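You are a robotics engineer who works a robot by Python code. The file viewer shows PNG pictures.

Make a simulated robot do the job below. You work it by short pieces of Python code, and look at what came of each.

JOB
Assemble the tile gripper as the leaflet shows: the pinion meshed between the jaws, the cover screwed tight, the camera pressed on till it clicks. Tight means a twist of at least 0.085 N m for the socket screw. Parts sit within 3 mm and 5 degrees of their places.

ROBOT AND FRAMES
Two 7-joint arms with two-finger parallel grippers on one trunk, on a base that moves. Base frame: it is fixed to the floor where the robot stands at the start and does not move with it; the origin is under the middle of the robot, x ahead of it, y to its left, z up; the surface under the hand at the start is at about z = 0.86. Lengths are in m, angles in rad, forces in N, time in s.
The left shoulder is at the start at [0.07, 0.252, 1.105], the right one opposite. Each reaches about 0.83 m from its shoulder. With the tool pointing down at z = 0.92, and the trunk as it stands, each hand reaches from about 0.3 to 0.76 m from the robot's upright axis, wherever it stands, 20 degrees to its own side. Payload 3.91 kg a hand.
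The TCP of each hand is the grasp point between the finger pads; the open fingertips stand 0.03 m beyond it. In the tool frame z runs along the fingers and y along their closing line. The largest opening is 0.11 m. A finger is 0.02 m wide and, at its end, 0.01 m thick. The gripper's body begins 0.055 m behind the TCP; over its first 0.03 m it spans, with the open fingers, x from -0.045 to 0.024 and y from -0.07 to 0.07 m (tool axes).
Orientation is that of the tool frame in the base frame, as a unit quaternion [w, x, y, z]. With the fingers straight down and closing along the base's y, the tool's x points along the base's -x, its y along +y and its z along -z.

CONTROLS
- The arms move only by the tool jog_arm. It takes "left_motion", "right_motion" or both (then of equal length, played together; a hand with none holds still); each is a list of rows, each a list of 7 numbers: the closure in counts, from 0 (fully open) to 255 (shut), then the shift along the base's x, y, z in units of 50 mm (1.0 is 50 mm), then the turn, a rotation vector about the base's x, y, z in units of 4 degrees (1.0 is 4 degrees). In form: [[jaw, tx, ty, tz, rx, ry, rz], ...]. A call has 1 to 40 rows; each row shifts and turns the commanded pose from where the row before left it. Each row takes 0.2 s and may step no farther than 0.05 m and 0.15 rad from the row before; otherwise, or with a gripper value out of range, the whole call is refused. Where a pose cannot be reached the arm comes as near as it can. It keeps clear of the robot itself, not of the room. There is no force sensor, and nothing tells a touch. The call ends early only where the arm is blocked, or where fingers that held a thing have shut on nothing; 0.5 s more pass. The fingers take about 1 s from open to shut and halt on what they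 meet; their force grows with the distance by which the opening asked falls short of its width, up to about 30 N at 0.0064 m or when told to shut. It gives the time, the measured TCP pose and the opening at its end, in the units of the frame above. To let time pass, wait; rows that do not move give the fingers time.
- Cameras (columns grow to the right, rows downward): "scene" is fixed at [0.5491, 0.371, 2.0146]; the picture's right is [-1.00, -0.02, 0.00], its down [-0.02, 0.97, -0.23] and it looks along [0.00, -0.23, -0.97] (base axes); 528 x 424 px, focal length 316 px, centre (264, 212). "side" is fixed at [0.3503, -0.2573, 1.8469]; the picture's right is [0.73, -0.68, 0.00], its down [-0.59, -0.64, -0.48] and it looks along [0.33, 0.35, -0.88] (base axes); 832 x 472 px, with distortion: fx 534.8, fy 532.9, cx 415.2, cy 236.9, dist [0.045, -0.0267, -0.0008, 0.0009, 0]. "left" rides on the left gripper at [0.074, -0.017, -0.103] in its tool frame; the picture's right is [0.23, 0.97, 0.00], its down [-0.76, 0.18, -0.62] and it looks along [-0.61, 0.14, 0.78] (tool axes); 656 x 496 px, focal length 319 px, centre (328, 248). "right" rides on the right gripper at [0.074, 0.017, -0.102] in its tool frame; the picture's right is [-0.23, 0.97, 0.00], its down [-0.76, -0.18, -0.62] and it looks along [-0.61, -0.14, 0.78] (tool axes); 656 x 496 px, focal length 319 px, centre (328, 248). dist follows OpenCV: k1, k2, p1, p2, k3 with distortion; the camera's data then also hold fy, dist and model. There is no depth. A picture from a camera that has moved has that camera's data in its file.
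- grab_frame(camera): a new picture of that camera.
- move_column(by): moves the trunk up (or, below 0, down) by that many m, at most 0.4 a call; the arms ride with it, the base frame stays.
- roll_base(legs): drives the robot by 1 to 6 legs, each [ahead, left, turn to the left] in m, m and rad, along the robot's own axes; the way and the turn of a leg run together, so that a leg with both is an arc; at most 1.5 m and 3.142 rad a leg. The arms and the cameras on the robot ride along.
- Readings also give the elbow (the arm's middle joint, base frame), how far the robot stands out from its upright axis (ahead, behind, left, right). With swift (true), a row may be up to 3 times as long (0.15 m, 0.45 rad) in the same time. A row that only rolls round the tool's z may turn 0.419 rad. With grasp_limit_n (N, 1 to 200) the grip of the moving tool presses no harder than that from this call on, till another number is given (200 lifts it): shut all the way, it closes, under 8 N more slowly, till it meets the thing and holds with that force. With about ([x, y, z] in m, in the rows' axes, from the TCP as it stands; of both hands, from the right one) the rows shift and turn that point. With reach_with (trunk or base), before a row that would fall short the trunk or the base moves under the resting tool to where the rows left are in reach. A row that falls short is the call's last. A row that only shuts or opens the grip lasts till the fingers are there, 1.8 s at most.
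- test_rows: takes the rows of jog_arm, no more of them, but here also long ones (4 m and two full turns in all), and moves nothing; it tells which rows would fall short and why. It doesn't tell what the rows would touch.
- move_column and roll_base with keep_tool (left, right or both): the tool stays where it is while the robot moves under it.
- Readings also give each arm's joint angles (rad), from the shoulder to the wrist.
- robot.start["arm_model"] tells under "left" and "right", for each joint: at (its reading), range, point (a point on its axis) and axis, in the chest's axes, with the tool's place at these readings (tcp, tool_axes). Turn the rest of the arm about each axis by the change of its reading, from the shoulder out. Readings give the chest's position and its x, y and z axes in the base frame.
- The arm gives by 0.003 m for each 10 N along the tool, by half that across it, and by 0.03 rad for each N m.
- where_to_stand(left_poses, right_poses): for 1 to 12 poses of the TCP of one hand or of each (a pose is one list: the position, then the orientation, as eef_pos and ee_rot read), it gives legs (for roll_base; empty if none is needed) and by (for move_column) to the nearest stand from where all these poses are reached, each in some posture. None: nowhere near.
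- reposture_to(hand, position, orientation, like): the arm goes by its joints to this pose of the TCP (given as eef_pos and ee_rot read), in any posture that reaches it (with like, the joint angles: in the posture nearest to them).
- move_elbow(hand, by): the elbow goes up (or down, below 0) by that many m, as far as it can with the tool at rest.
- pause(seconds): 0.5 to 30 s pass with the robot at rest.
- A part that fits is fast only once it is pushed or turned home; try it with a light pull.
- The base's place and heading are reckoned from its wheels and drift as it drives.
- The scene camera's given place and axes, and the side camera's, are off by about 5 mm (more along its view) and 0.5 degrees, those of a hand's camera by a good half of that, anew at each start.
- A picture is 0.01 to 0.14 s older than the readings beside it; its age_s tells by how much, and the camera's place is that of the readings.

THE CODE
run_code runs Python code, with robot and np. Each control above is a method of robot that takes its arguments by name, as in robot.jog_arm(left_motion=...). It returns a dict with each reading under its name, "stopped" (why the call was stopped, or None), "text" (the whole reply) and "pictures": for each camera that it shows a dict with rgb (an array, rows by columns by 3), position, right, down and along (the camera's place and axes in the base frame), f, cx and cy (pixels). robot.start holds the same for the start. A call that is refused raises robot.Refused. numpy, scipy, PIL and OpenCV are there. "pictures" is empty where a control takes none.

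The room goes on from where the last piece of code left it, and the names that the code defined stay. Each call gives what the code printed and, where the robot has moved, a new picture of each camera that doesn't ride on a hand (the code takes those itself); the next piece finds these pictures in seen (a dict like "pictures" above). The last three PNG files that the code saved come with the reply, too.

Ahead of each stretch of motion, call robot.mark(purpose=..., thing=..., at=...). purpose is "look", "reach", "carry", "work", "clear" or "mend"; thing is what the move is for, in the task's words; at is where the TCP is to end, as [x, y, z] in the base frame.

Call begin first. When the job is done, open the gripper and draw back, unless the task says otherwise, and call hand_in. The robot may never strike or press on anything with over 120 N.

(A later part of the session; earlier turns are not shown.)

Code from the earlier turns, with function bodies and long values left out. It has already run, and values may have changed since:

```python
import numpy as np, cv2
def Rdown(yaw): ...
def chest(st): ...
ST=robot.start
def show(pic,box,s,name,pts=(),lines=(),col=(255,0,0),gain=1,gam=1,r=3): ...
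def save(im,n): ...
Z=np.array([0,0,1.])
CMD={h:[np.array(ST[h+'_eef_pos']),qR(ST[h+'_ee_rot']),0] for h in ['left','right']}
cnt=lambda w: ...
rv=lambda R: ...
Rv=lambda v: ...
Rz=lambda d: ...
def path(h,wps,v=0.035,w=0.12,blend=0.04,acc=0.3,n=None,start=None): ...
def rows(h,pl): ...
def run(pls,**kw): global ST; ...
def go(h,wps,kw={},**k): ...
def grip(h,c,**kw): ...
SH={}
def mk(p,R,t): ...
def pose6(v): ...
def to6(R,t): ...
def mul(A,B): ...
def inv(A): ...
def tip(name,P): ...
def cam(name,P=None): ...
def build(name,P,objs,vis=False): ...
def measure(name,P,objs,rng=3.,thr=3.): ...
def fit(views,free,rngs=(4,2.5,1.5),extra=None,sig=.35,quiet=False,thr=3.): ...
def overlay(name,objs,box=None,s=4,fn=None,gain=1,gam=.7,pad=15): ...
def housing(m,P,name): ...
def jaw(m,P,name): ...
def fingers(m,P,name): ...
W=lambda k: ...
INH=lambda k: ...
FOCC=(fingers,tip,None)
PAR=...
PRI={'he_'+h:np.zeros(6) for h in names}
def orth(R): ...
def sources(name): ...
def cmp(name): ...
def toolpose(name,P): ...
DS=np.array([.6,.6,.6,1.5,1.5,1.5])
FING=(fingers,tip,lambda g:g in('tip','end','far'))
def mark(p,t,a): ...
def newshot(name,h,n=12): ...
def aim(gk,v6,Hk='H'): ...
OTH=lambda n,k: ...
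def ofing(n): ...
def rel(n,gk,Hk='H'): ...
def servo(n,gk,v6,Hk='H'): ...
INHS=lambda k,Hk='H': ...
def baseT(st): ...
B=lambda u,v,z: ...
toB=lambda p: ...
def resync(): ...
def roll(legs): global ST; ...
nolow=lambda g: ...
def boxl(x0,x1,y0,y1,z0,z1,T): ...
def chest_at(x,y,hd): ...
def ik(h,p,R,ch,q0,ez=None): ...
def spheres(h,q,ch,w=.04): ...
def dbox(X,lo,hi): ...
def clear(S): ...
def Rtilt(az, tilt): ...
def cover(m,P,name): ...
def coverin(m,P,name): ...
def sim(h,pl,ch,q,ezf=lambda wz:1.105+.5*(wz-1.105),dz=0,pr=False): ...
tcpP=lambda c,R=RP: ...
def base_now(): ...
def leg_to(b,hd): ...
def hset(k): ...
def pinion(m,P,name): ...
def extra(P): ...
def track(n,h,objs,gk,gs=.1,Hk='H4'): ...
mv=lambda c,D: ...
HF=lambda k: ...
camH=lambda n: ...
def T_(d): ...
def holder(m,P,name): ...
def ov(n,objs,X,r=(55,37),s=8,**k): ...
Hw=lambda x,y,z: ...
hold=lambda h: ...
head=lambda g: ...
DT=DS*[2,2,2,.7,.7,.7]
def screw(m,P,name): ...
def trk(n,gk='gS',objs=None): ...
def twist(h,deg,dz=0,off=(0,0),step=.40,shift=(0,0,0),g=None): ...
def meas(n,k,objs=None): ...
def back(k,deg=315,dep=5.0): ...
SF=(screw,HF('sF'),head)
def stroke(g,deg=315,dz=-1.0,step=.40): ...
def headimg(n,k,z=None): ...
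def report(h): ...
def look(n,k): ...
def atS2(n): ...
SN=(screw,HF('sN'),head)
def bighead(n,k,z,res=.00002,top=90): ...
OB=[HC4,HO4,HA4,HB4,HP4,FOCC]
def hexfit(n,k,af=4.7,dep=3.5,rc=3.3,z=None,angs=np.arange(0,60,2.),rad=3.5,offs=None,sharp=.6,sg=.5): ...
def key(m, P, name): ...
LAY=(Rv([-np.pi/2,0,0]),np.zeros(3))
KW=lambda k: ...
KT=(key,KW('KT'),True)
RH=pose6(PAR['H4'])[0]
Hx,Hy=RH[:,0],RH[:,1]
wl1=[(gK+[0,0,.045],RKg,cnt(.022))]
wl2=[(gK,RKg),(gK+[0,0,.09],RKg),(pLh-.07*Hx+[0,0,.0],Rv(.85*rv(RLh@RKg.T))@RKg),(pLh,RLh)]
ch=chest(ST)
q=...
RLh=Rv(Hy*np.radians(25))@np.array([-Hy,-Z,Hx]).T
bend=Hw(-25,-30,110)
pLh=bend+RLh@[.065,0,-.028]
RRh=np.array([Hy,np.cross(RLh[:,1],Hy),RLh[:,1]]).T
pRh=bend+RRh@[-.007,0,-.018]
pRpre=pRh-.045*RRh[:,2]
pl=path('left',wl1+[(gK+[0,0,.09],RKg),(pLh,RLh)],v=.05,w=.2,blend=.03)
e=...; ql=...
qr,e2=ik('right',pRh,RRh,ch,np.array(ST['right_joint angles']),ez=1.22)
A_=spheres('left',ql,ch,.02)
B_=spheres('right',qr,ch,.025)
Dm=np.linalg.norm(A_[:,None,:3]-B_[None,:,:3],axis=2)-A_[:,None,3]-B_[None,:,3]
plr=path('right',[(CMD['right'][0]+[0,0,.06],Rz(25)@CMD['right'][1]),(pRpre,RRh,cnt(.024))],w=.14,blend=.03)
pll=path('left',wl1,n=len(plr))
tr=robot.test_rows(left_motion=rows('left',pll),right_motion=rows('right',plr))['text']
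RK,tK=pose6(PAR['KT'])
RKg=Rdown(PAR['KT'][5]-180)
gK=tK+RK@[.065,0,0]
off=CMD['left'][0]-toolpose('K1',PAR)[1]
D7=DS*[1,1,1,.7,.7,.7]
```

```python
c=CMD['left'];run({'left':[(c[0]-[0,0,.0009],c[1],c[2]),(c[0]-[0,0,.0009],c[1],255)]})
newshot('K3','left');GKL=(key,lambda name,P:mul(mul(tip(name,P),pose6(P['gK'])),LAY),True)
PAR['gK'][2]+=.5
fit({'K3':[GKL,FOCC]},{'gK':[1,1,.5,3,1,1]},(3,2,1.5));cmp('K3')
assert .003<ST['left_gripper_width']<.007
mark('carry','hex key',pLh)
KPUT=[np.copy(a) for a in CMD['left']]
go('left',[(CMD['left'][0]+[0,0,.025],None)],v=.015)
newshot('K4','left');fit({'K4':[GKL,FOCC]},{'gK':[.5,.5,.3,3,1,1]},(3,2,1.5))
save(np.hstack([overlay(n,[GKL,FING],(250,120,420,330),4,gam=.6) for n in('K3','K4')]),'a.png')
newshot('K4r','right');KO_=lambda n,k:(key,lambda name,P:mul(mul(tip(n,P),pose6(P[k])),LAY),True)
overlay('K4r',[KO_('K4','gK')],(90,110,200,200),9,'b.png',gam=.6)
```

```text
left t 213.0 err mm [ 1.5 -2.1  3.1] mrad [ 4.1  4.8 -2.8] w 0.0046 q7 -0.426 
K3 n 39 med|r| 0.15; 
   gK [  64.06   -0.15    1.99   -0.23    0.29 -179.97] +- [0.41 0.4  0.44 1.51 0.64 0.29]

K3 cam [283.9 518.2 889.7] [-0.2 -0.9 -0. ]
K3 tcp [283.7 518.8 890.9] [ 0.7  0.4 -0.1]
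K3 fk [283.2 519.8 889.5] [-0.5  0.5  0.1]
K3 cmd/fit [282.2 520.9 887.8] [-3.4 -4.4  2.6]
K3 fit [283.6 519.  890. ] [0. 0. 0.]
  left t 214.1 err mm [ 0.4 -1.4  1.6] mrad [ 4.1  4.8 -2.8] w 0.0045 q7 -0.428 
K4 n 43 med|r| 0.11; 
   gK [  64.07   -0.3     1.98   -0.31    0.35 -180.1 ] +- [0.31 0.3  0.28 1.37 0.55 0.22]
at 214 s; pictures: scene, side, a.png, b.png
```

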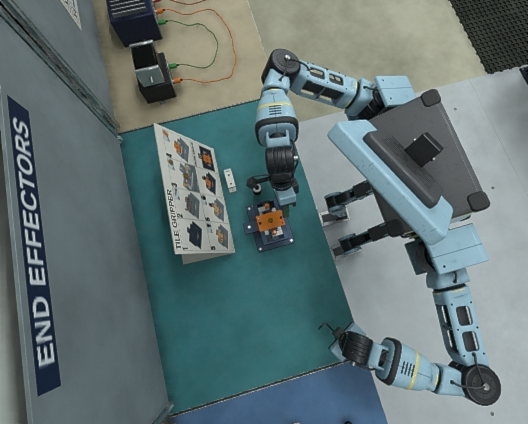

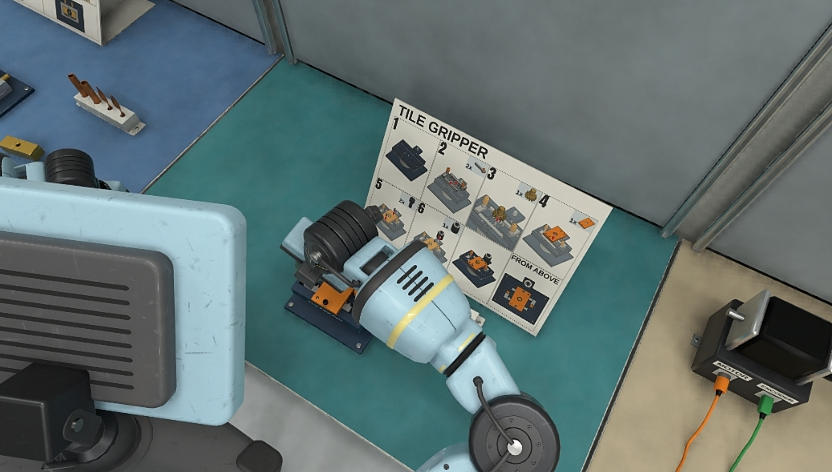

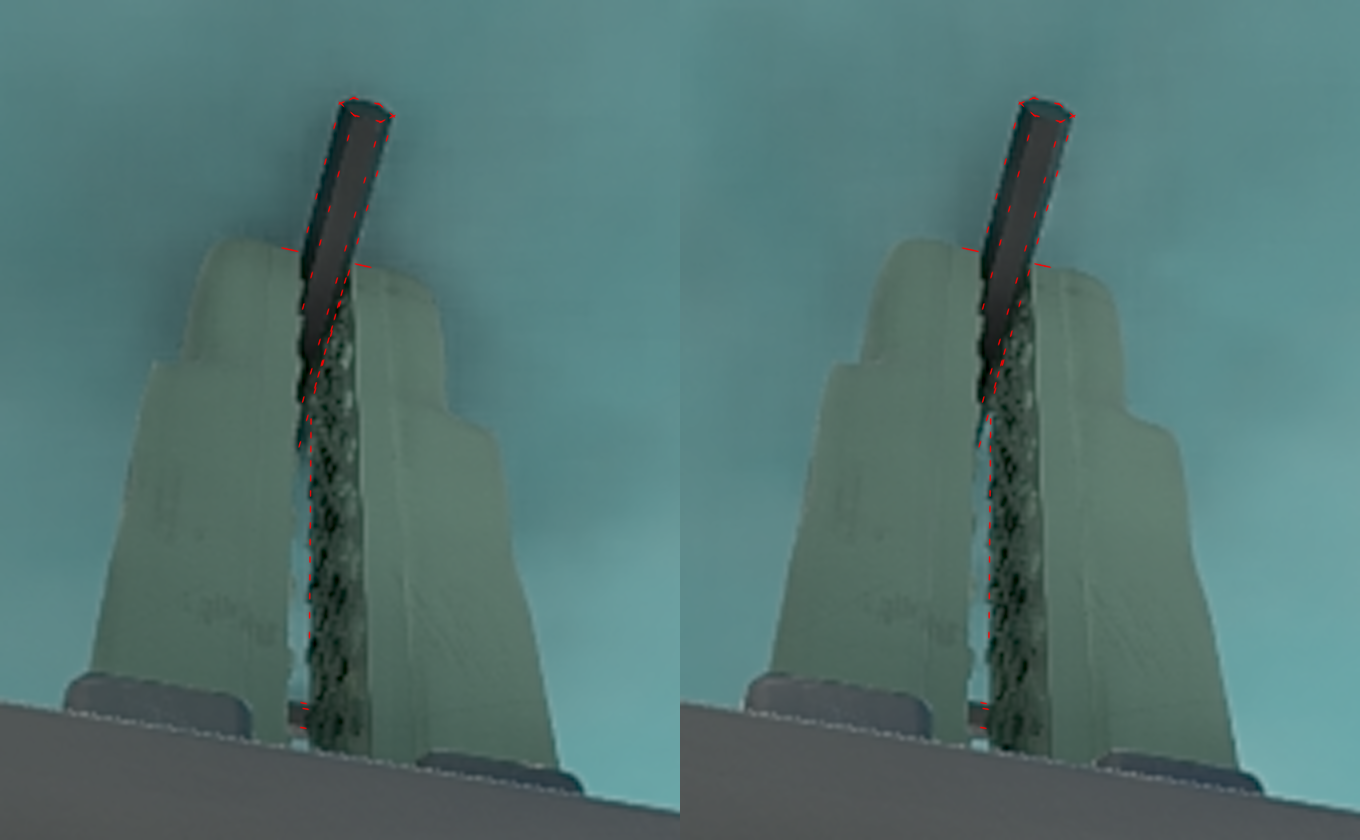

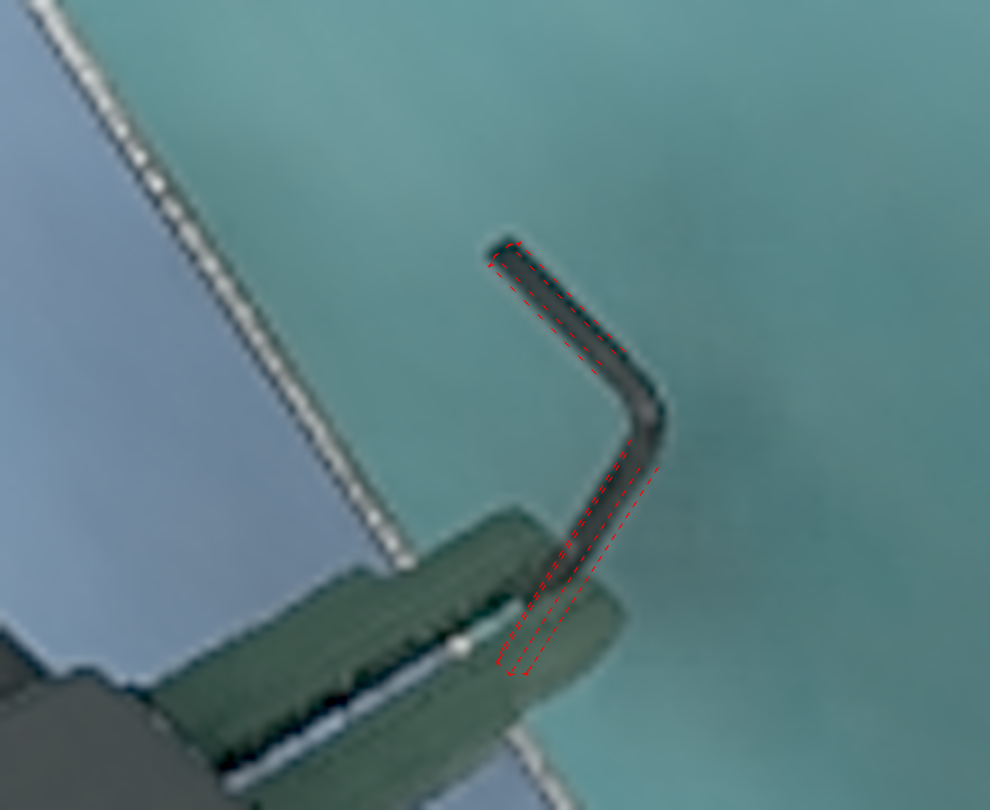

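```python
Rm=lambda f:Rv(f*rv(RLh@RKg.T))@RKg
wl=[(gK+[0,0,.10],Rm(.1)),(pLh-.08*Hx,Rm(.9)),(pLh,RLh)]
tr=robot.test_rows(left_motion=rows('left',path('left',wl,blend=.05)))['text'];print(tr);assert 'every row' in tr
go('left',wl,blend=.05);print(ST['left_joint angles'])
newshot('K5','left');newshot('K5r','right')
fit({'K5r':OB+[SN]},{'d_K5r':DT},quiet=True);fit({'K5':OB+[SN,ofing('K5r')]},{'d_K5':DT},quiet=True);cmp('K5');cmp('K5r')
overlay('K5r',OB+[KO_('K5','gK'),ofing('K5')],(150,0,570,330),3,'a.png',gam=.7)
overlay('K5',OB+[GKL],(0,0,656,400),2,'b.png',gam=.7)
```

```text
every row is in reach
  left t 218.0 err mm [-0.3 -1.4  0.5] mrad [-1.3 -3.1 -4.4] w 0.0045 q7 1.061 
[2.119, 0.929, -1.532, 2.253, 2.089, -0.532, 1.061]
K5 cam [ 410.8  153.3 1050.4] [0.6 2.3 0.2]
K5 tcp [ 410.2  153.6 1050. ] [ 0.2 -1.  -2.3]
K5 fk [ 409.6  154.3 1050.4] [ 0.2 -0.7  0.2]
K5 cmd/fit [ 410.5  155.  1049.5] [1.5 2.2 2.2]
K5 fit [ 410.6  155.3 1049.2] [0. 0. 0.]
K5r cam [ 478.6  121.7 1091. ] [-0.5  0.6 -0. ]
K5r tcp [ 477.6  120.7 1090.5] [-0.   0.3 -1.1]
K5r fk [ 477.3  120.9 1089.2] [-0.6  1.   1.5]
K5r cmd/fit [ 480.6  121.  1094.7] [0.5 2.2 1.7]
K5r fit [ 479.3  120.9 1090. ] [0. 0. 0.]
at 218 s; pictures: scene, side, a.png, b.png
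```

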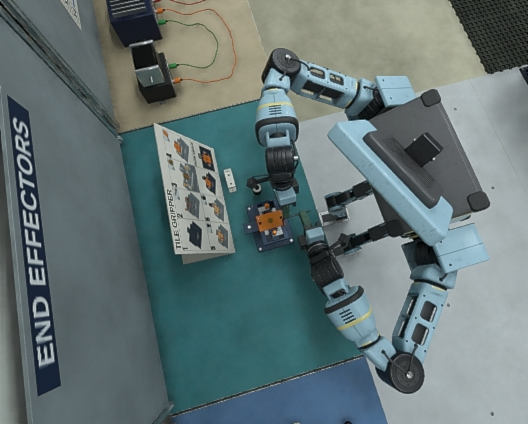

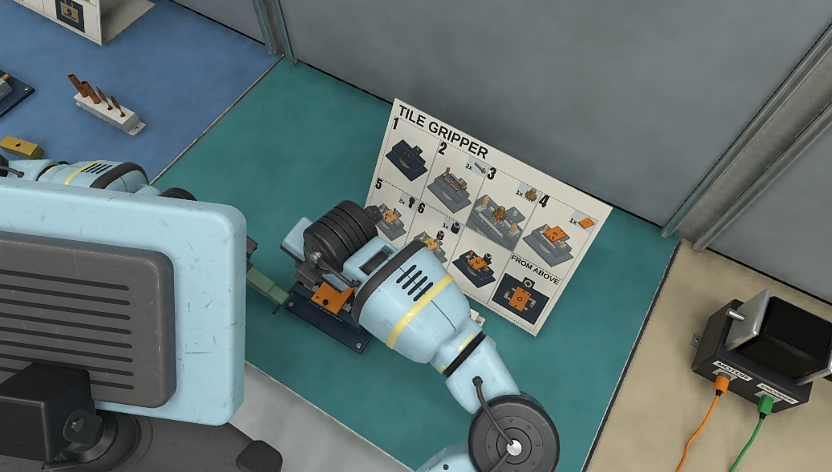

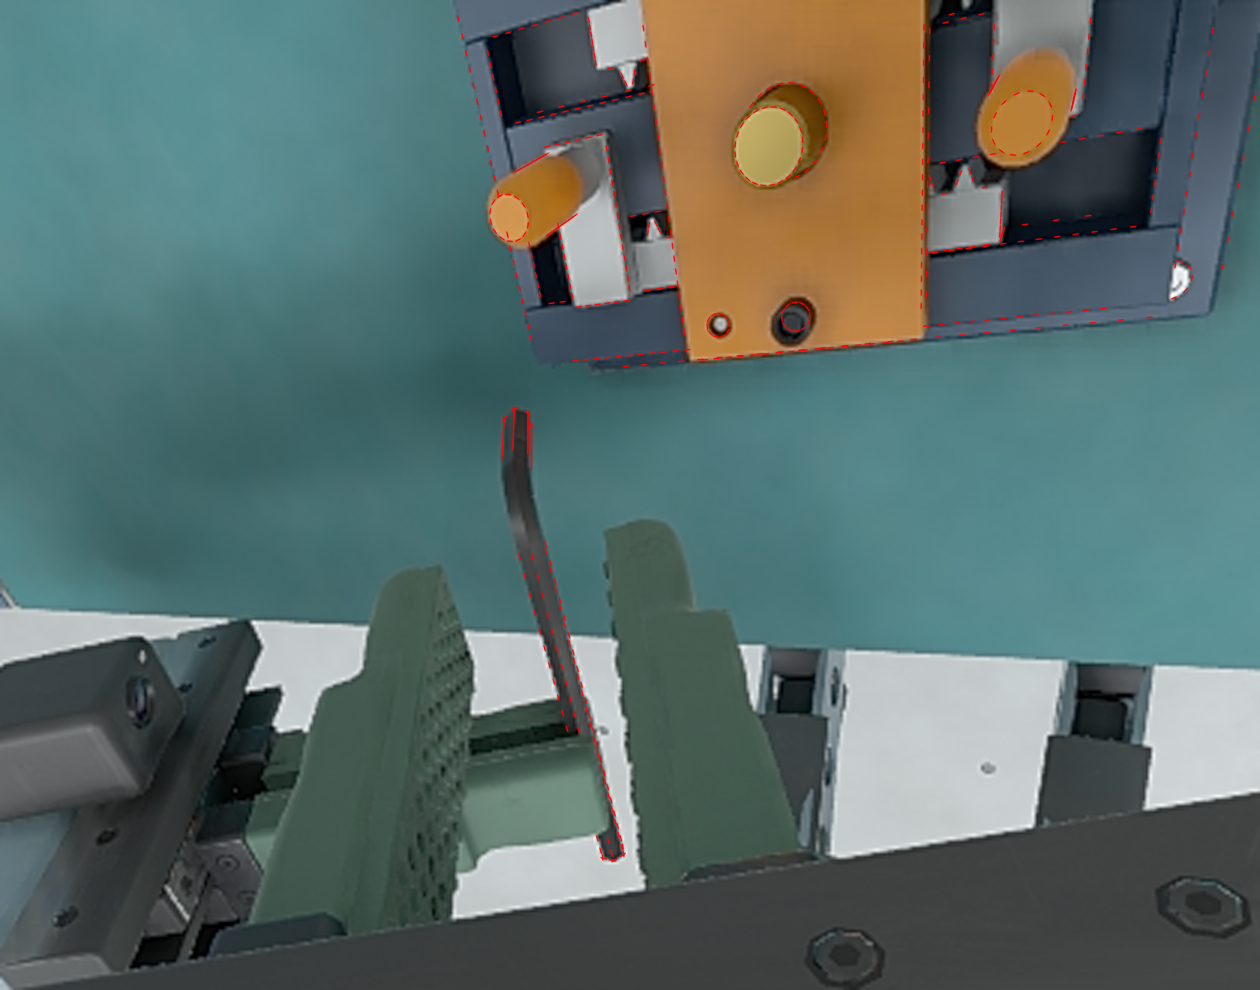

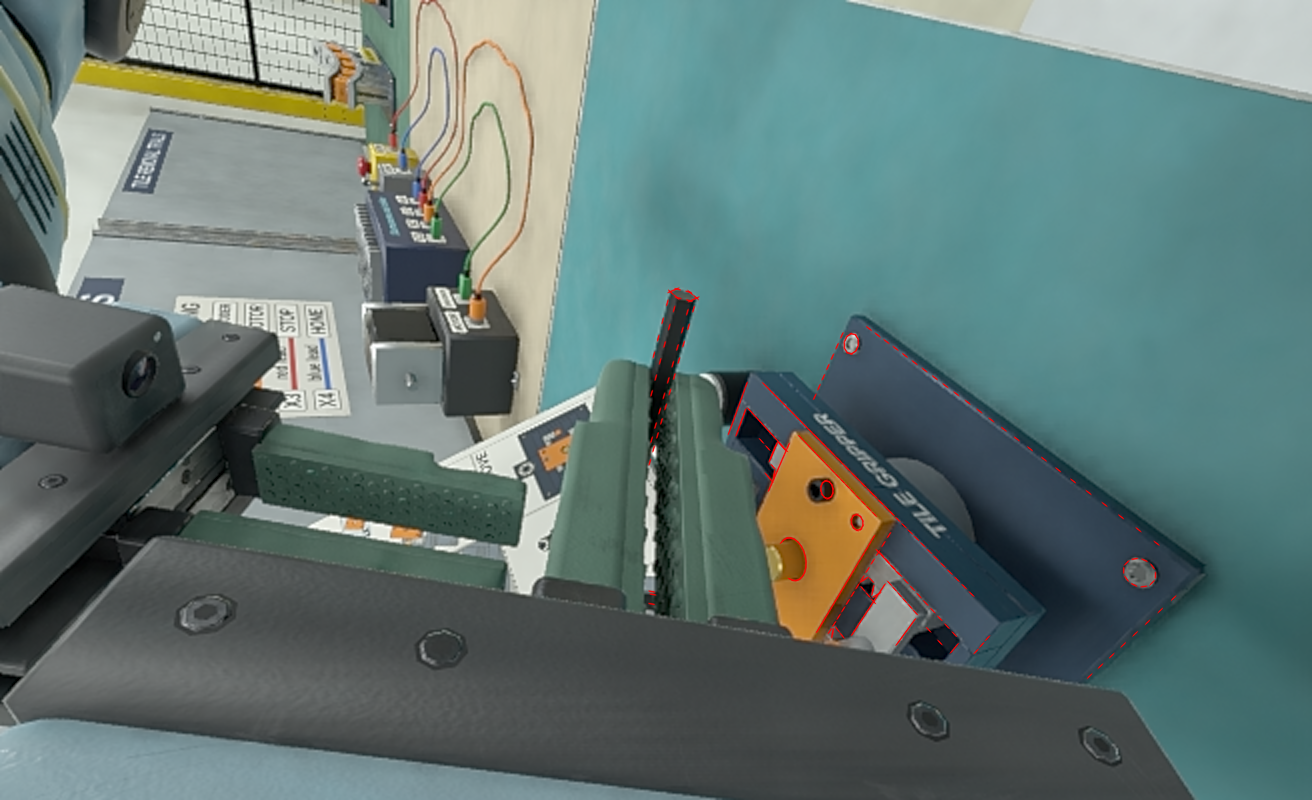

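```python
import inspect
newshot('K6','left');newshot('K6r','right')
print(LAY, GKL)
print(pRh,RRh,pRpre,pLh,RLh,bend)
overlay('K6r',[KO_('K6','gK'),FING],None,2,'a.png')
overlay('K6',[GKL,FING],None,2,'b.png')
from PIL import Image
Image.fromarray(np.hstack([SH['K6']['rgb'].astype(np.uint8),SH['K6r']['rgb'].astype(np.uint8)])).save('c.png')
print(SH['K6'].keys())
print(ST['text'])
```

```text
(array([[ 1., -0.,  0.],
       [ 0.,  0.,  1.],
       [-0., -1.,  0.]]), array([0., 0., 0.])) (<function key at 0x7f5eb18696c0>, <function <lambda> at 0x7f5eb1b2fce0>, True)
[0.4753 0.1393 1.054 ] [[ 0.9611  0.2503 -0.1167]
 [ 0.2762 -0.871   0.4062]
 [ 0.     -0.4226 -0.9063]] [0.4806 0.121  1.0947] [0.4105 0.155  1.0495] [[-0.9611 -0.1167  0.2503]
 [-0.2762  0.4062 -0.871 ]
 [-0.     -0.9063 -0.4226]] [0.4799 0.1485 1.0376]
dict_keys(['position', 'right', 'down', 'along', 'f', 'cx', 'cy', 'age_s', 'rgb', 'rgbf', 'st', 'h', 'cmd', 'tp'])
t: 218.0
left_eef_pos: [0.4102, 0.1536, 1.05]
left_ee_rot: [0.075, -0.115, 0.835, -0.533]
left_gripper_width: 0.0045
left_joint angles: [2.119, 0.929, -1.532, 2.253, 2.089, -0.532, 1.061]
left_elbow: [0.1829, 0.5681, 1.1156]
right_eef_pos: [0.4776, 0.1207, 1.0905]
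right_ee_rot: [-0.214, 0.967, 0.135, -0.029]
right_gripper_width: 0.0239
right_joint angles: [2.417, 0.494, -1.51, 1.819, -1.136, 1.281, 1.354]
right_elbow: [0.4918, -0.2609, 1.2097]
left joints allow a turn about the tool's z of: [4.189, -2.618]
trunk travel left (down, up): [-0.372, 0.142]
robot x, y, heading: [0.0375, 0.0066, 0.282]
stands out: [0.552, 0.301, 0.565, 0.444]
chest position: [0.0905, 0.0221, 1.1165]
chest axes: [[0.8381, 0.2437, -0.4881], [-0.2793, 0.9602, -0.0001], [0.4687, 0.1364, 0.8728]]
at 218 s; pictures: a.png, b.png, c.png
```

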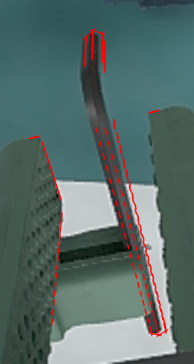

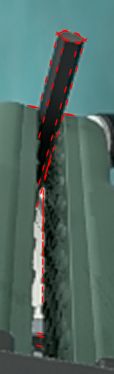

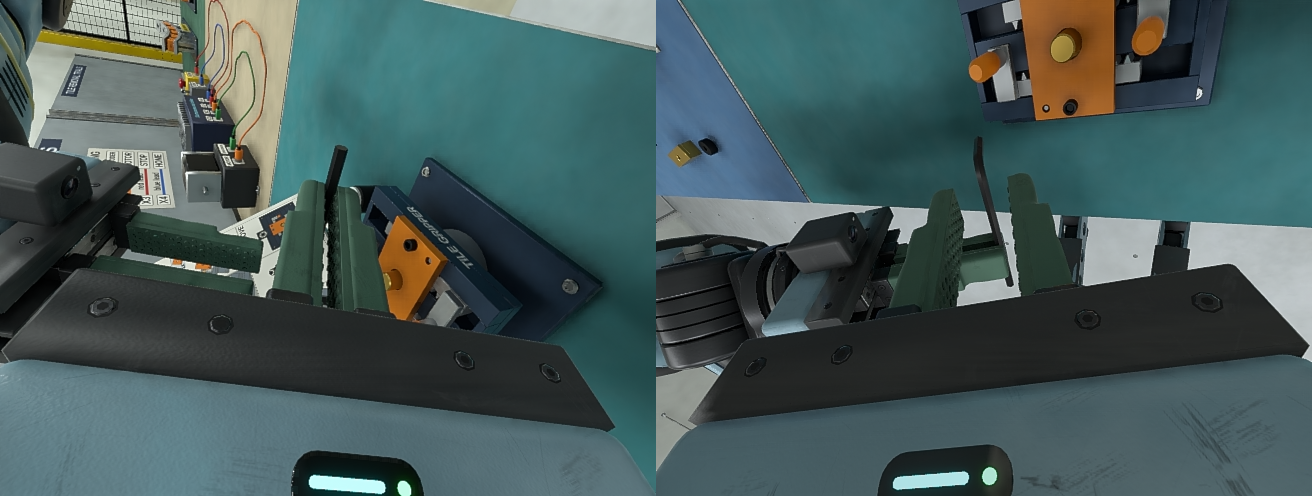

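```python
fit({'K6':OB+[GKL,FING,ofing('K6r')],'K6r':OB+[KO_('K6','gK'),FING,ofing('K6')]},{'d_K6':DS*[2,2,2,1,1,1],'d_K6r':DS*[2,2,2,1,1,1],'gK':.3},quiet=False)
print(DS,DT)
KW=mul(mul(tip('K6',PAR),pose6(PAR['gK'])),LAY)
g=to6(*mul(inv(tip('K6r',PAR)),KW));print('key in right tip',np.round(g,2))
PAR['gR']=np.array(g);PRI['gR']=np.array(g)
GKR=(key,INH('gR'),True)
fit({'K6r':[GKR,FING,ofing('K6')]},{'gR':np.array([1,1,1,.5,.5,.5])})
print(PAR['gR'])
overlay('K6r',[GKR,FING],None,4,'a.png')
for n in ['K6','K6r']: print(n,'cmd-fit',np.round((SH[n]['cmd'][0]-toolpose(n,PAR)[1])*1e3,2),np.round(rv(SH[n]['cmd'][1]@toolpose(n,PAR)[0].T)*1e3,1))
```

```text
K6 n 362 med|r| 0.28; K6r n 565 med|r| 0.26; 
   d_K6 [ 0.38  1.59 -1.27 -0.69 -0.6   0.67] +- [0.24 0.19 0.21 1.01 1.22 1.05]
   d_K6r [ 1.51 -0.17 -0.24  0.27 -0.69 -0.33] +- [0.14 0.14 0.14 0.84 0.87 0.7 ]
   gK [  64.09   -0.35    1.99   -0.23    0.29 -180.12] +- [0.09 0.21 0.11 0.2  0.09 0.15]

[0.6 0.6 0.6 1.5 1.5 1.5] [1.2  1.2  1.2  1.05 1.05 1.05]
key in right tip [ -7.35  -1.82 -28.57  -0.16   0.12   0.28]
K6r n 141 med|r| 0.17; 
   gR [ -7.14  -1.84 -28.56  -0.13   0.17   0.35] +- [0.32 0.11 0.67 0.25 0.39 0.11]

[ -7.1421  -1.8438 -28.5557  -0.133    0.1709   0.3533]
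K6 cmd-fit [-0.15 -0.38  0.47] [1.8 2.6 2.1]
K6r cmd-fit [1.24 0.05 4.74] [0.6 2.3 1.9]
at 218 s; pictures: a.png
```

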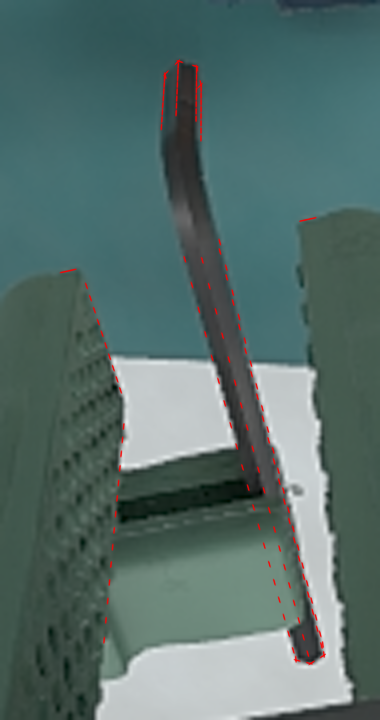

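```python
Rt=tip('K6r',PAR)[0]
pG=CMD['right'][0]+Rt@(PAR['gR'][:3]-np.array([-7,0,12.]))/1e3
mark('reach','hex key',pG)
go('right',[(pG,None,cnt(.016))],v=.02)
newshot('K7','left');newshot('K7r','right')
fit({'K7':OB+[GKL,FING,ofing('K7r')],'K7r':OB+[KO_('K7','gK'),FING,ofing('K7')]},{'d_K7':DS*[2,2,2,1,1,1],'d_K7r':DS*[2,2,2,1,1,1]},quiet=False)
g=to6(*mul(inv(tip('K7r',PAR)),mul(mul(tip('K7',PAR),pose6(PAR['gK'])),LAY)));print('key in right tip',np.round(g,2))
PAR['gR']=np.array(g);PRI['gR']=np.array(g)
fit({'K7r':[GKR,FING,ofing('K7')]},{'gR':np.array([1,1,1,.5,.5,.5])})
overlay('K7r',[GKR,FING],None,4,'a.png')
overlay('K7',[GKL,FING,ofing('K7r')],None,3,'b.png')
```

```text
right t 219.3 err mm [-1.2 -0.1 -3.8] mrad [-0.4 -2.3 -0.9] w 0.0169 q7 1.382 
K7 n 371 med|r| 0.27; K7r n 526 med|r| 0.31; 
   d_K7 [-0.03  1.69 -1.21 -0.64 -0.88  0.32] +- [0.24 0.19 0.21 1.01 1.22 1.06]
   d_K7r [ 1.65 -0.03 -0.04  0.03 -0.4  -0.75] +- [0.11 0.08 0.09 0.63 0.95 0.64]

key in right tip [-6.12 -0.59 10.65 -0.2   0.11  0.26]
K7r n 111 med|r| 0.16; 
   gR [-5.86 -0.48 10.63 -0.35  0.13  0.17] +- [0.44 0.15 0.87 0.26 0.47 0.19]
at 219 s; pictures: scene, side, a.png, b.png
```

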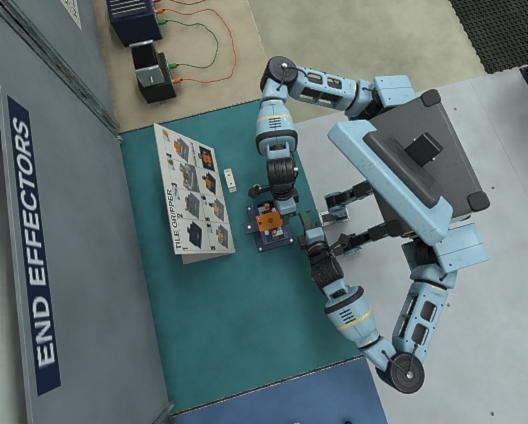

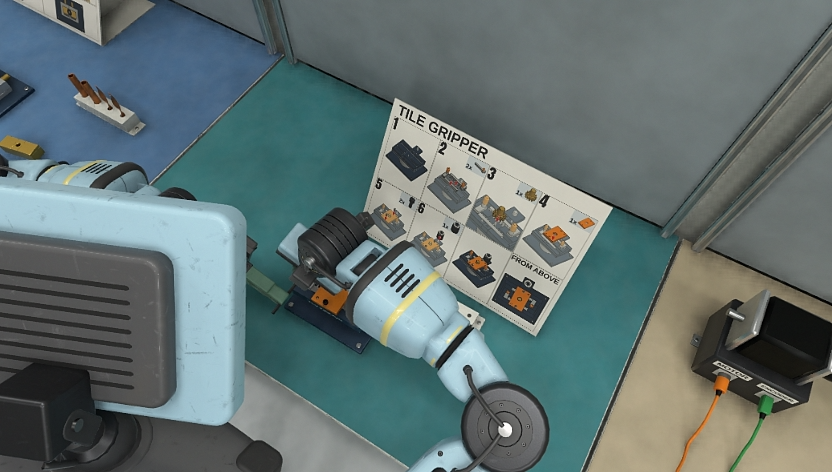

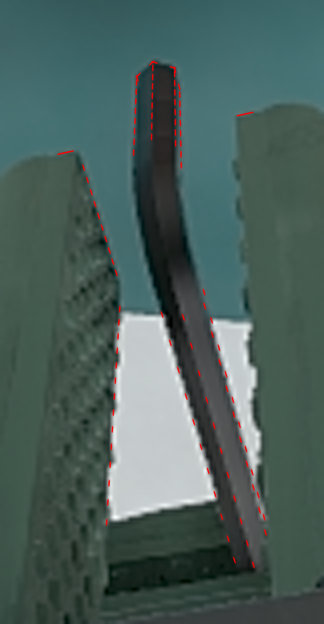

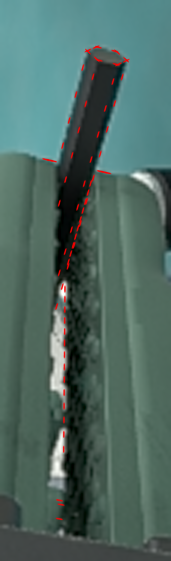

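```python
Rt=tip('K7r',PAR)[0]
pG=CMD['right'][0]+Rt@np.array([0.3,-0.5,-0.6])/1e3
run({'right':[(pG,CMD['right'][1],255),(pG,CMD['right'][1],255)]},grasp_limit_n=200)
newshot('K8','left');newshot('K8r','right')
PRI['gR']=np.array([-6.2,0,11.2,0,0,0.]);PAR['gR']=PRI['gR'].copy()
fit({'K8r':[GKR,FING,ofing('K8')]},{'gR':np.array([1,1,1,.5,1,.5])})
overlay('K8r',[GKR,FING],None,4,'a.png')
overlay('K8',[GKL,FING,ofing('K8r')],None,3,'b.png')
print(ST['left_gripper_width'],ST['right_gripper_width'])
```

```text
right t 220.1 err mm [-0.8 -0.6 -3.7] mrad [-0.4 -2.3 -0.9] w 0.0042 q7 1.382 
K8r n 54 med|r| 0.15; 
   gR [-6.09  0.13 11.15 -0.3   0.11  0.1 ] +- [0.55 0.18 0.91 0.33 0.84 0.44]

0.0045 0.0042
at 220 s; pictures: scene, side, a.png, b.png
```

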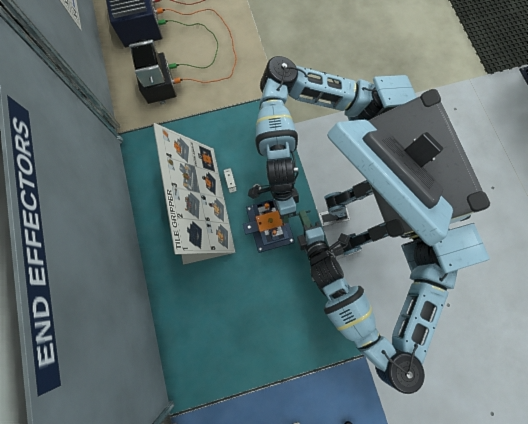

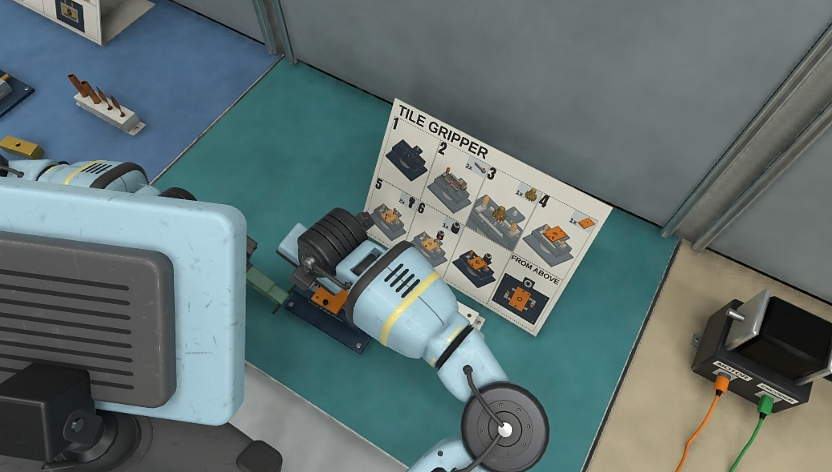

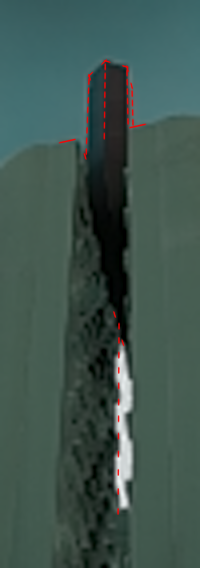

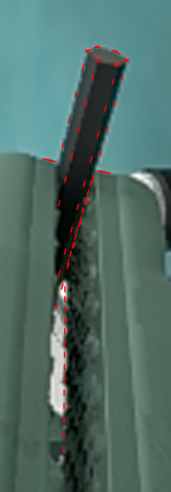

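```python
HO_L=[CMD['left'][0].copy(),CMD['left'][1].copy()];HO_R=[CMD['right'][0].copy(),CMD['right'][1].copy()];GR0=PAR['gR'].copy()
PAR['gR'][3:]=0
zt=14.4+PAR['kS']
pN,RN=servo('K7r','gR',[0,-38.03,zt+6,0,0,-93],'H4')
pLb=CMD['left'][0]-RLh[:,2]*.11
print(pN,np.round(RN,3),pLb)
c16=cnt(.018)
pll=path('left',[(pLb,None,c16)],v=.035,start=(CMD['left'][0],CMD['left'][1],c16))
plr=path('right',[(pN+[0,0,.02],RN),(pN,RN)],v=.025,w=.1)
print(len(pll),len(plr))
plr=[hold('right')]*2+plr
pll=pll+[pll[-1]]*(len(plr)-len(pll))
mark('clear','hex key',pLb)
grip('left',c16)
mark('carry','hex key to the near screw',pN)
run({'left':pll,'right':plr})
newshot('T1l','left')
r=track('T1','right',OB+[GKR,FING,SN,SF],'gR',np.array([.3,.2,.3,.2,.5,.2]))
overlay('T1',[GKR,FING,SN],None,5,'a.png')
overlay('T1l',[(key,OTH('T1','gR'),True),ofing('T1'),SN],(250,60,480,300),4,'b.png')
```

```text
[0.473  0.1214 1.0033] [[ 0.974  0.225 -0.003]
 [ 0.225 -0.974  0.001]
 [-0.002 -0.001 -1.   ]] [0.3829 0.2508 1.096 ]
6 8
  left t 220.7 err mm [-0.2 -1.1  0.5] mrad [ 0.2 -1.8 -2.6] w 0.0186 q7 1.059 
  left t 223.1 err mm [ 0.8 -2.2  0.9] mrad [ 0.2 -1.8 -2.6] w 0.0186 q7 0.799 
  right t 223.1 err mm [-0.8  0.1 -4. ] mrad [ 0.6  5.6 -2.8] w 0.0042 q7 1.501 
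T1 rel [ -0.17 -37.5   52.92  -0.26  -0.27 -93.13] in hand [-6.24  0.07 11.16 -0.04  0.14  0.02] cmd-fit [-0.59  0.17  3.83]
at 223 s; pictures: scene, side, a.png, b.png
```

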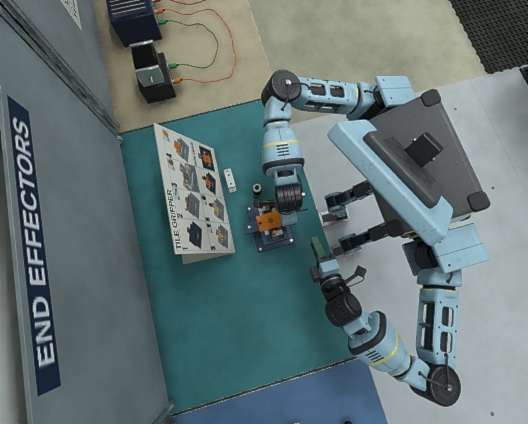

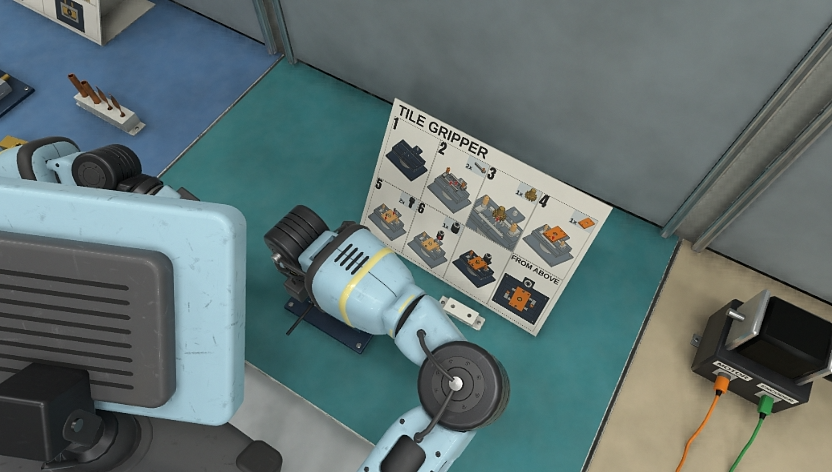

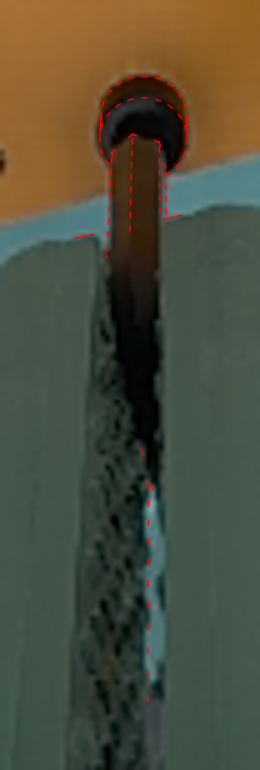

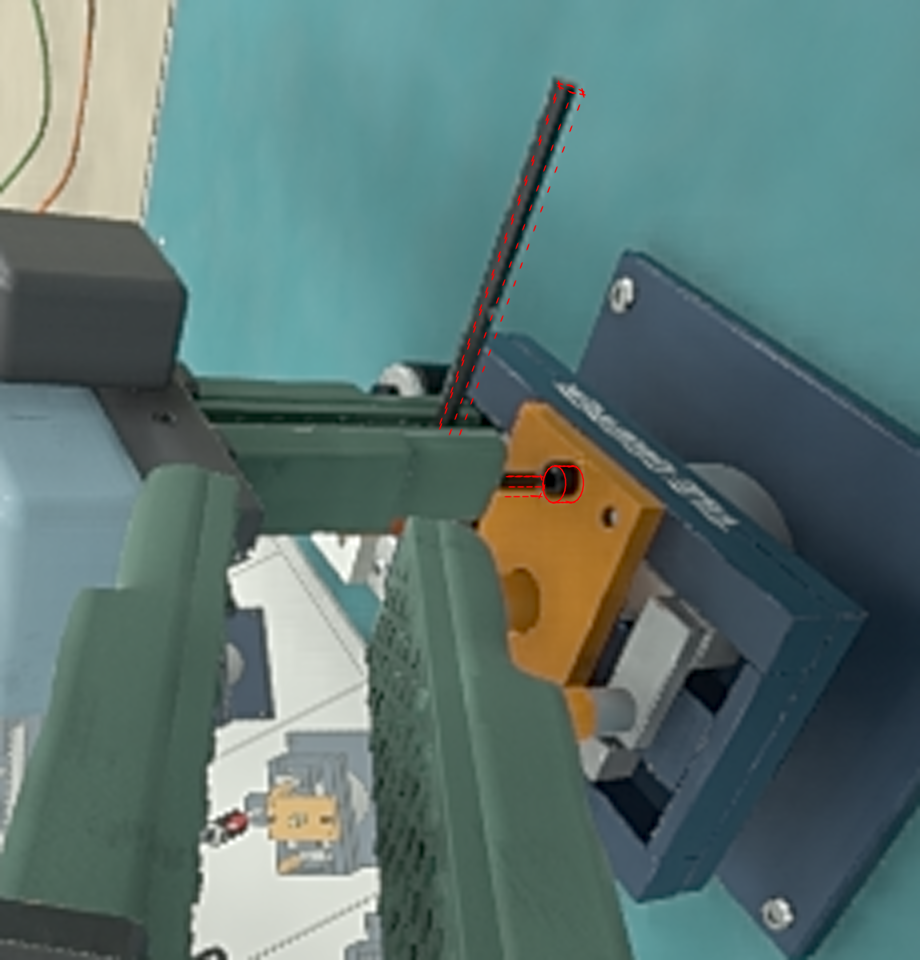

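```python
def keyfit(n,gs=np.array([.6,.2,.6,.3,1.5,.3]),new=True,pic=True):
    if new: newshot(n,'right');newshot(n+'l','left')
    KO=(key,OTH(n,'gR'),True)
    PRI['gR']=PAR['gR'].copy()
    fit({n:OB+[GKR,FING,SN,SF],n+'l':OB+[KO,FING,ofing(n),SN,SF]},{'d_'+n:DS*[2,2,2,1,1,1],'d_'+n+'l':DS*[2,2,2,1,1,1],'gR':gs},quiet=True)
    r=rel(n,'gR','H4');R,t=pose6(r);
    tp=t*1e3+R@np.array([0,0,-PAR['kS']])
    print(n,'rel',np.round(r,2),'tip',np.round(tp,2),'in hand',np.round(PAR['gR'],2),'cmd-fit',np.round((SH[n]['cmd'][0]-toolpose(n,PAR)[1])*1e3,2))
    if pic:
        overlay(n,[GKR,FING,SN,SF],None,5,'a.png')
        overlay(n+'l',[KO,ofing(n),FING,SN,SF],(290,60,460,260),5,'b.png')
    return r,tp
print(pose6([1,2,3,0,0,0]))
r,tp=keyfit('T1',new=False)
```

```text
(array([[1., 0., 0.],
       [0., 1., 0.],
       [0., 0., 1.]]), array([0.001, 0.002, 0.003]))
T1 rel [ -0.12 -37.46  53.03  -0.33   0.   -93.1 ] tip [ -0.31 -37.45  20.4 ] in hand [-6.28  0.12 11.25 -0.1   0.41  0.06] cmd-fit [-0.59  0.18  3.82]
at 223 s; pictures: a.png, b.png
```

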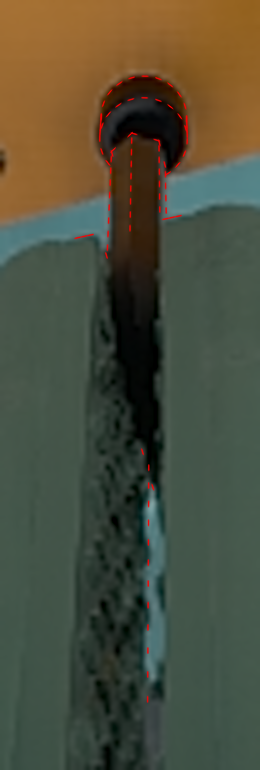

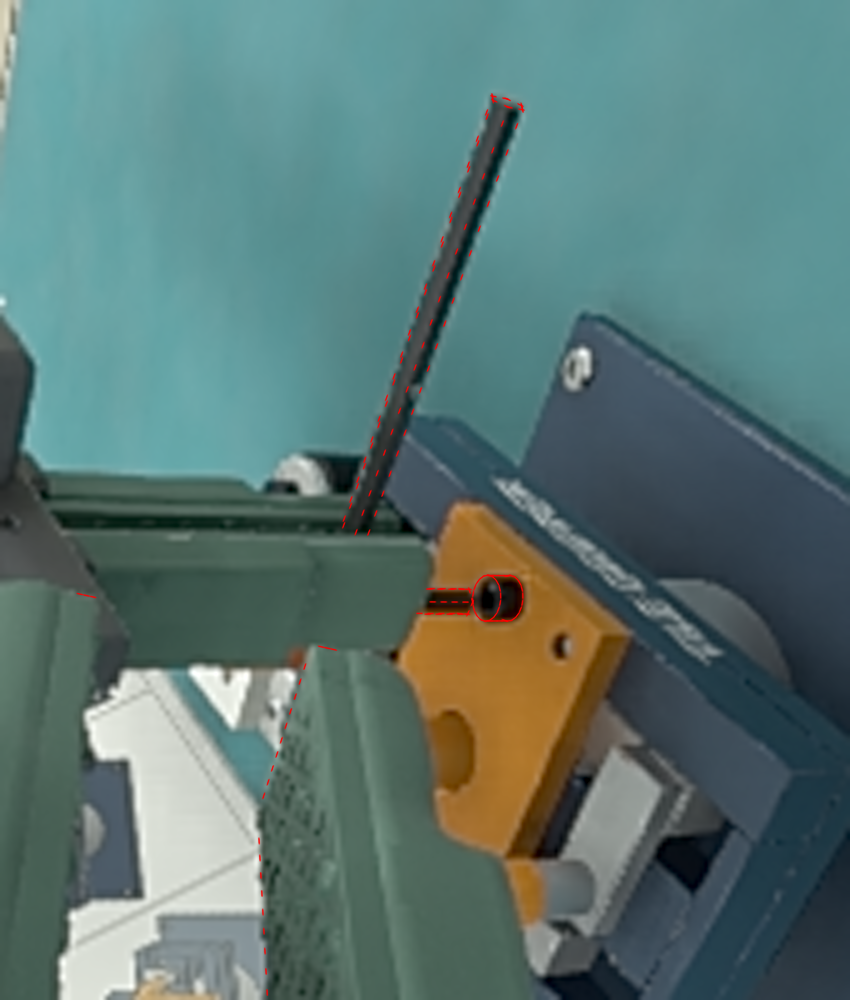

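```python
RHm=pose6(PAR['H4'])[0]
def nudge(d,h='right',n=2,rot=None):
    p=CMD[h][0]+RHm@np.array(d,float)/1e3
    return go(h,[(p,rot)],n=n)
mark('work','hex key into the near screw',CMD['right'][0]+[0,0,-.009])
nudge([0-tp[0],-38.03-tp[1],15.3-tp[2]])
r,tp=keyfit('T2')
```

```text
right t 223.7 err mm [ 0.6 -0.3 -3.6] mrad [ 0.3  7.5 -2.8] w 0.0042 q7 1.506 
T2 rel [ -0.3  -37.76  48.06  -0.31  -0.45 -93.16] tip [ -0.49 -38.01  15.42] in hand [-6.63  0.17 10.78 -0.03  0.04 -0.01] cmd-fit [-0.42 -0.33  3.21]
at 224 s; pictures: scene, side, a.png, b.png
```

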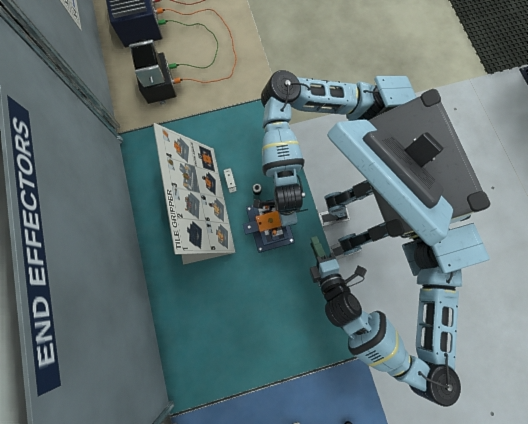

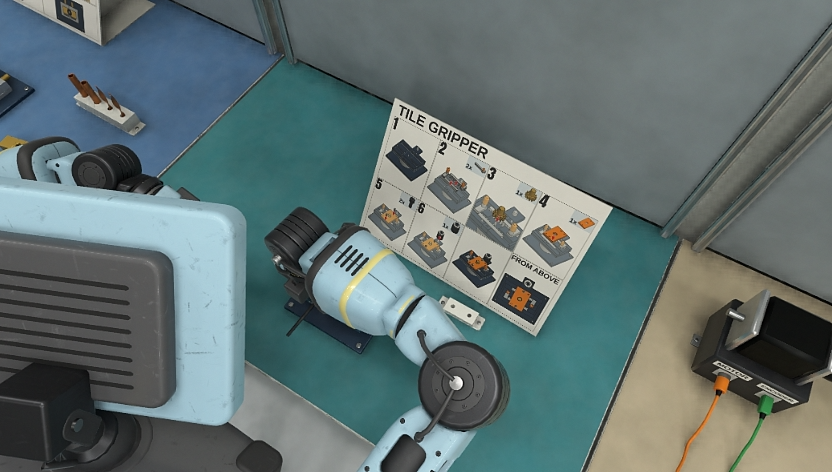

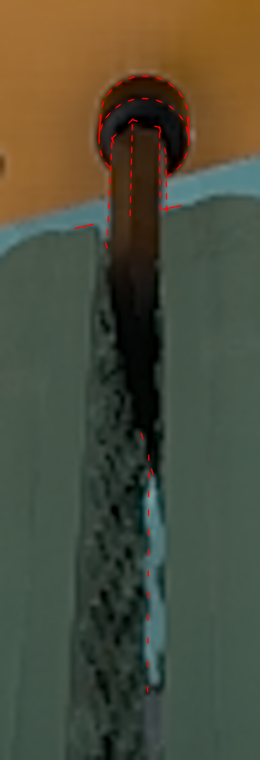

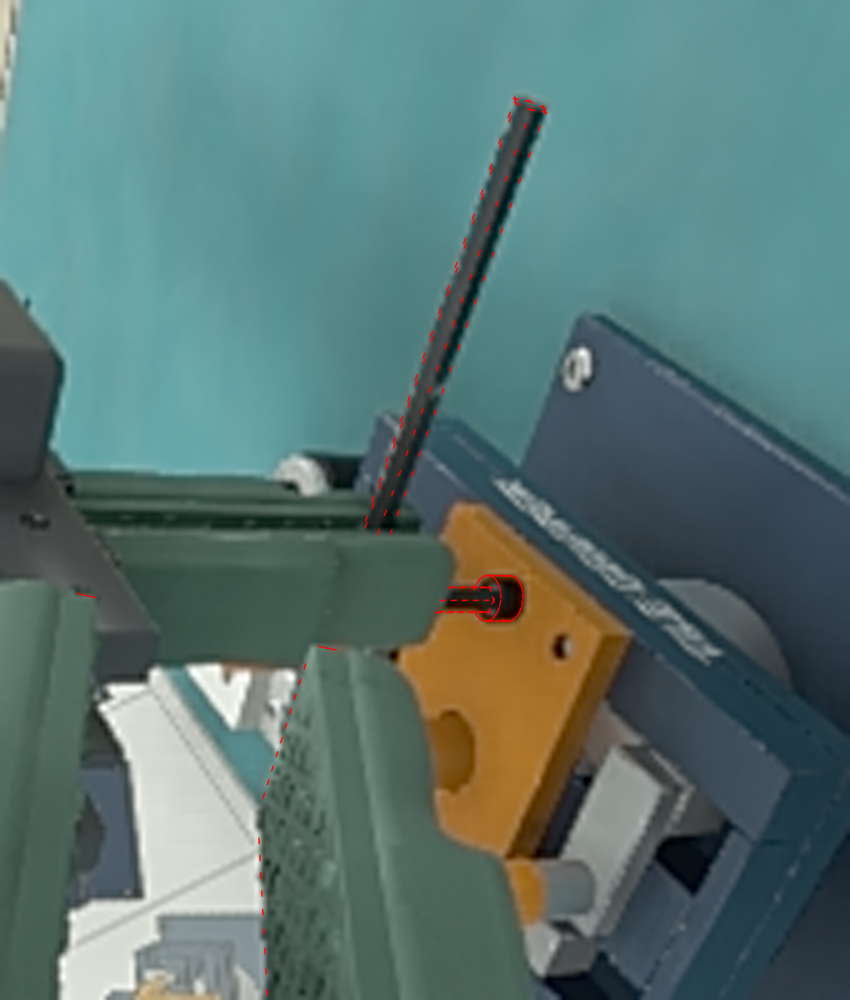

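```python
def insert(dx,dy,dz,h='right'):
    p0,R0,g0=CMD[h];f=lambda d:(p0+RHm@np.array(d)/1e3,R0,g0)
    return run({h:[f([dx,dy,dz*.1]),f([dx,dy,dz*.3]),f([dx,dy,dz*.7]),f([dx,dy,dz])]})
insert(.45,0,-4.2)
r,tp=keyfit('T3',gs=np.array([.3,.2,.5,.3,1.,.3]))
```

```text
right t 224.7 err mm [-0.5 -0.9 -1.3] mrad [ 7.4 -1.7 -4.8] w 0.0042 q7 1.513 
T3 rel [  0.32 -38.02  46.    -0.52  -0.12 -93.2 ] tip [  0.02 -38.07  13.36] in hand [-6.6   0.18 10.66 -0.09 -0.08  0.  ] cmd-fit [-0.1  -0.04  1.  ]
at 225 s; pictures: scene, side, a.png, b.png
```

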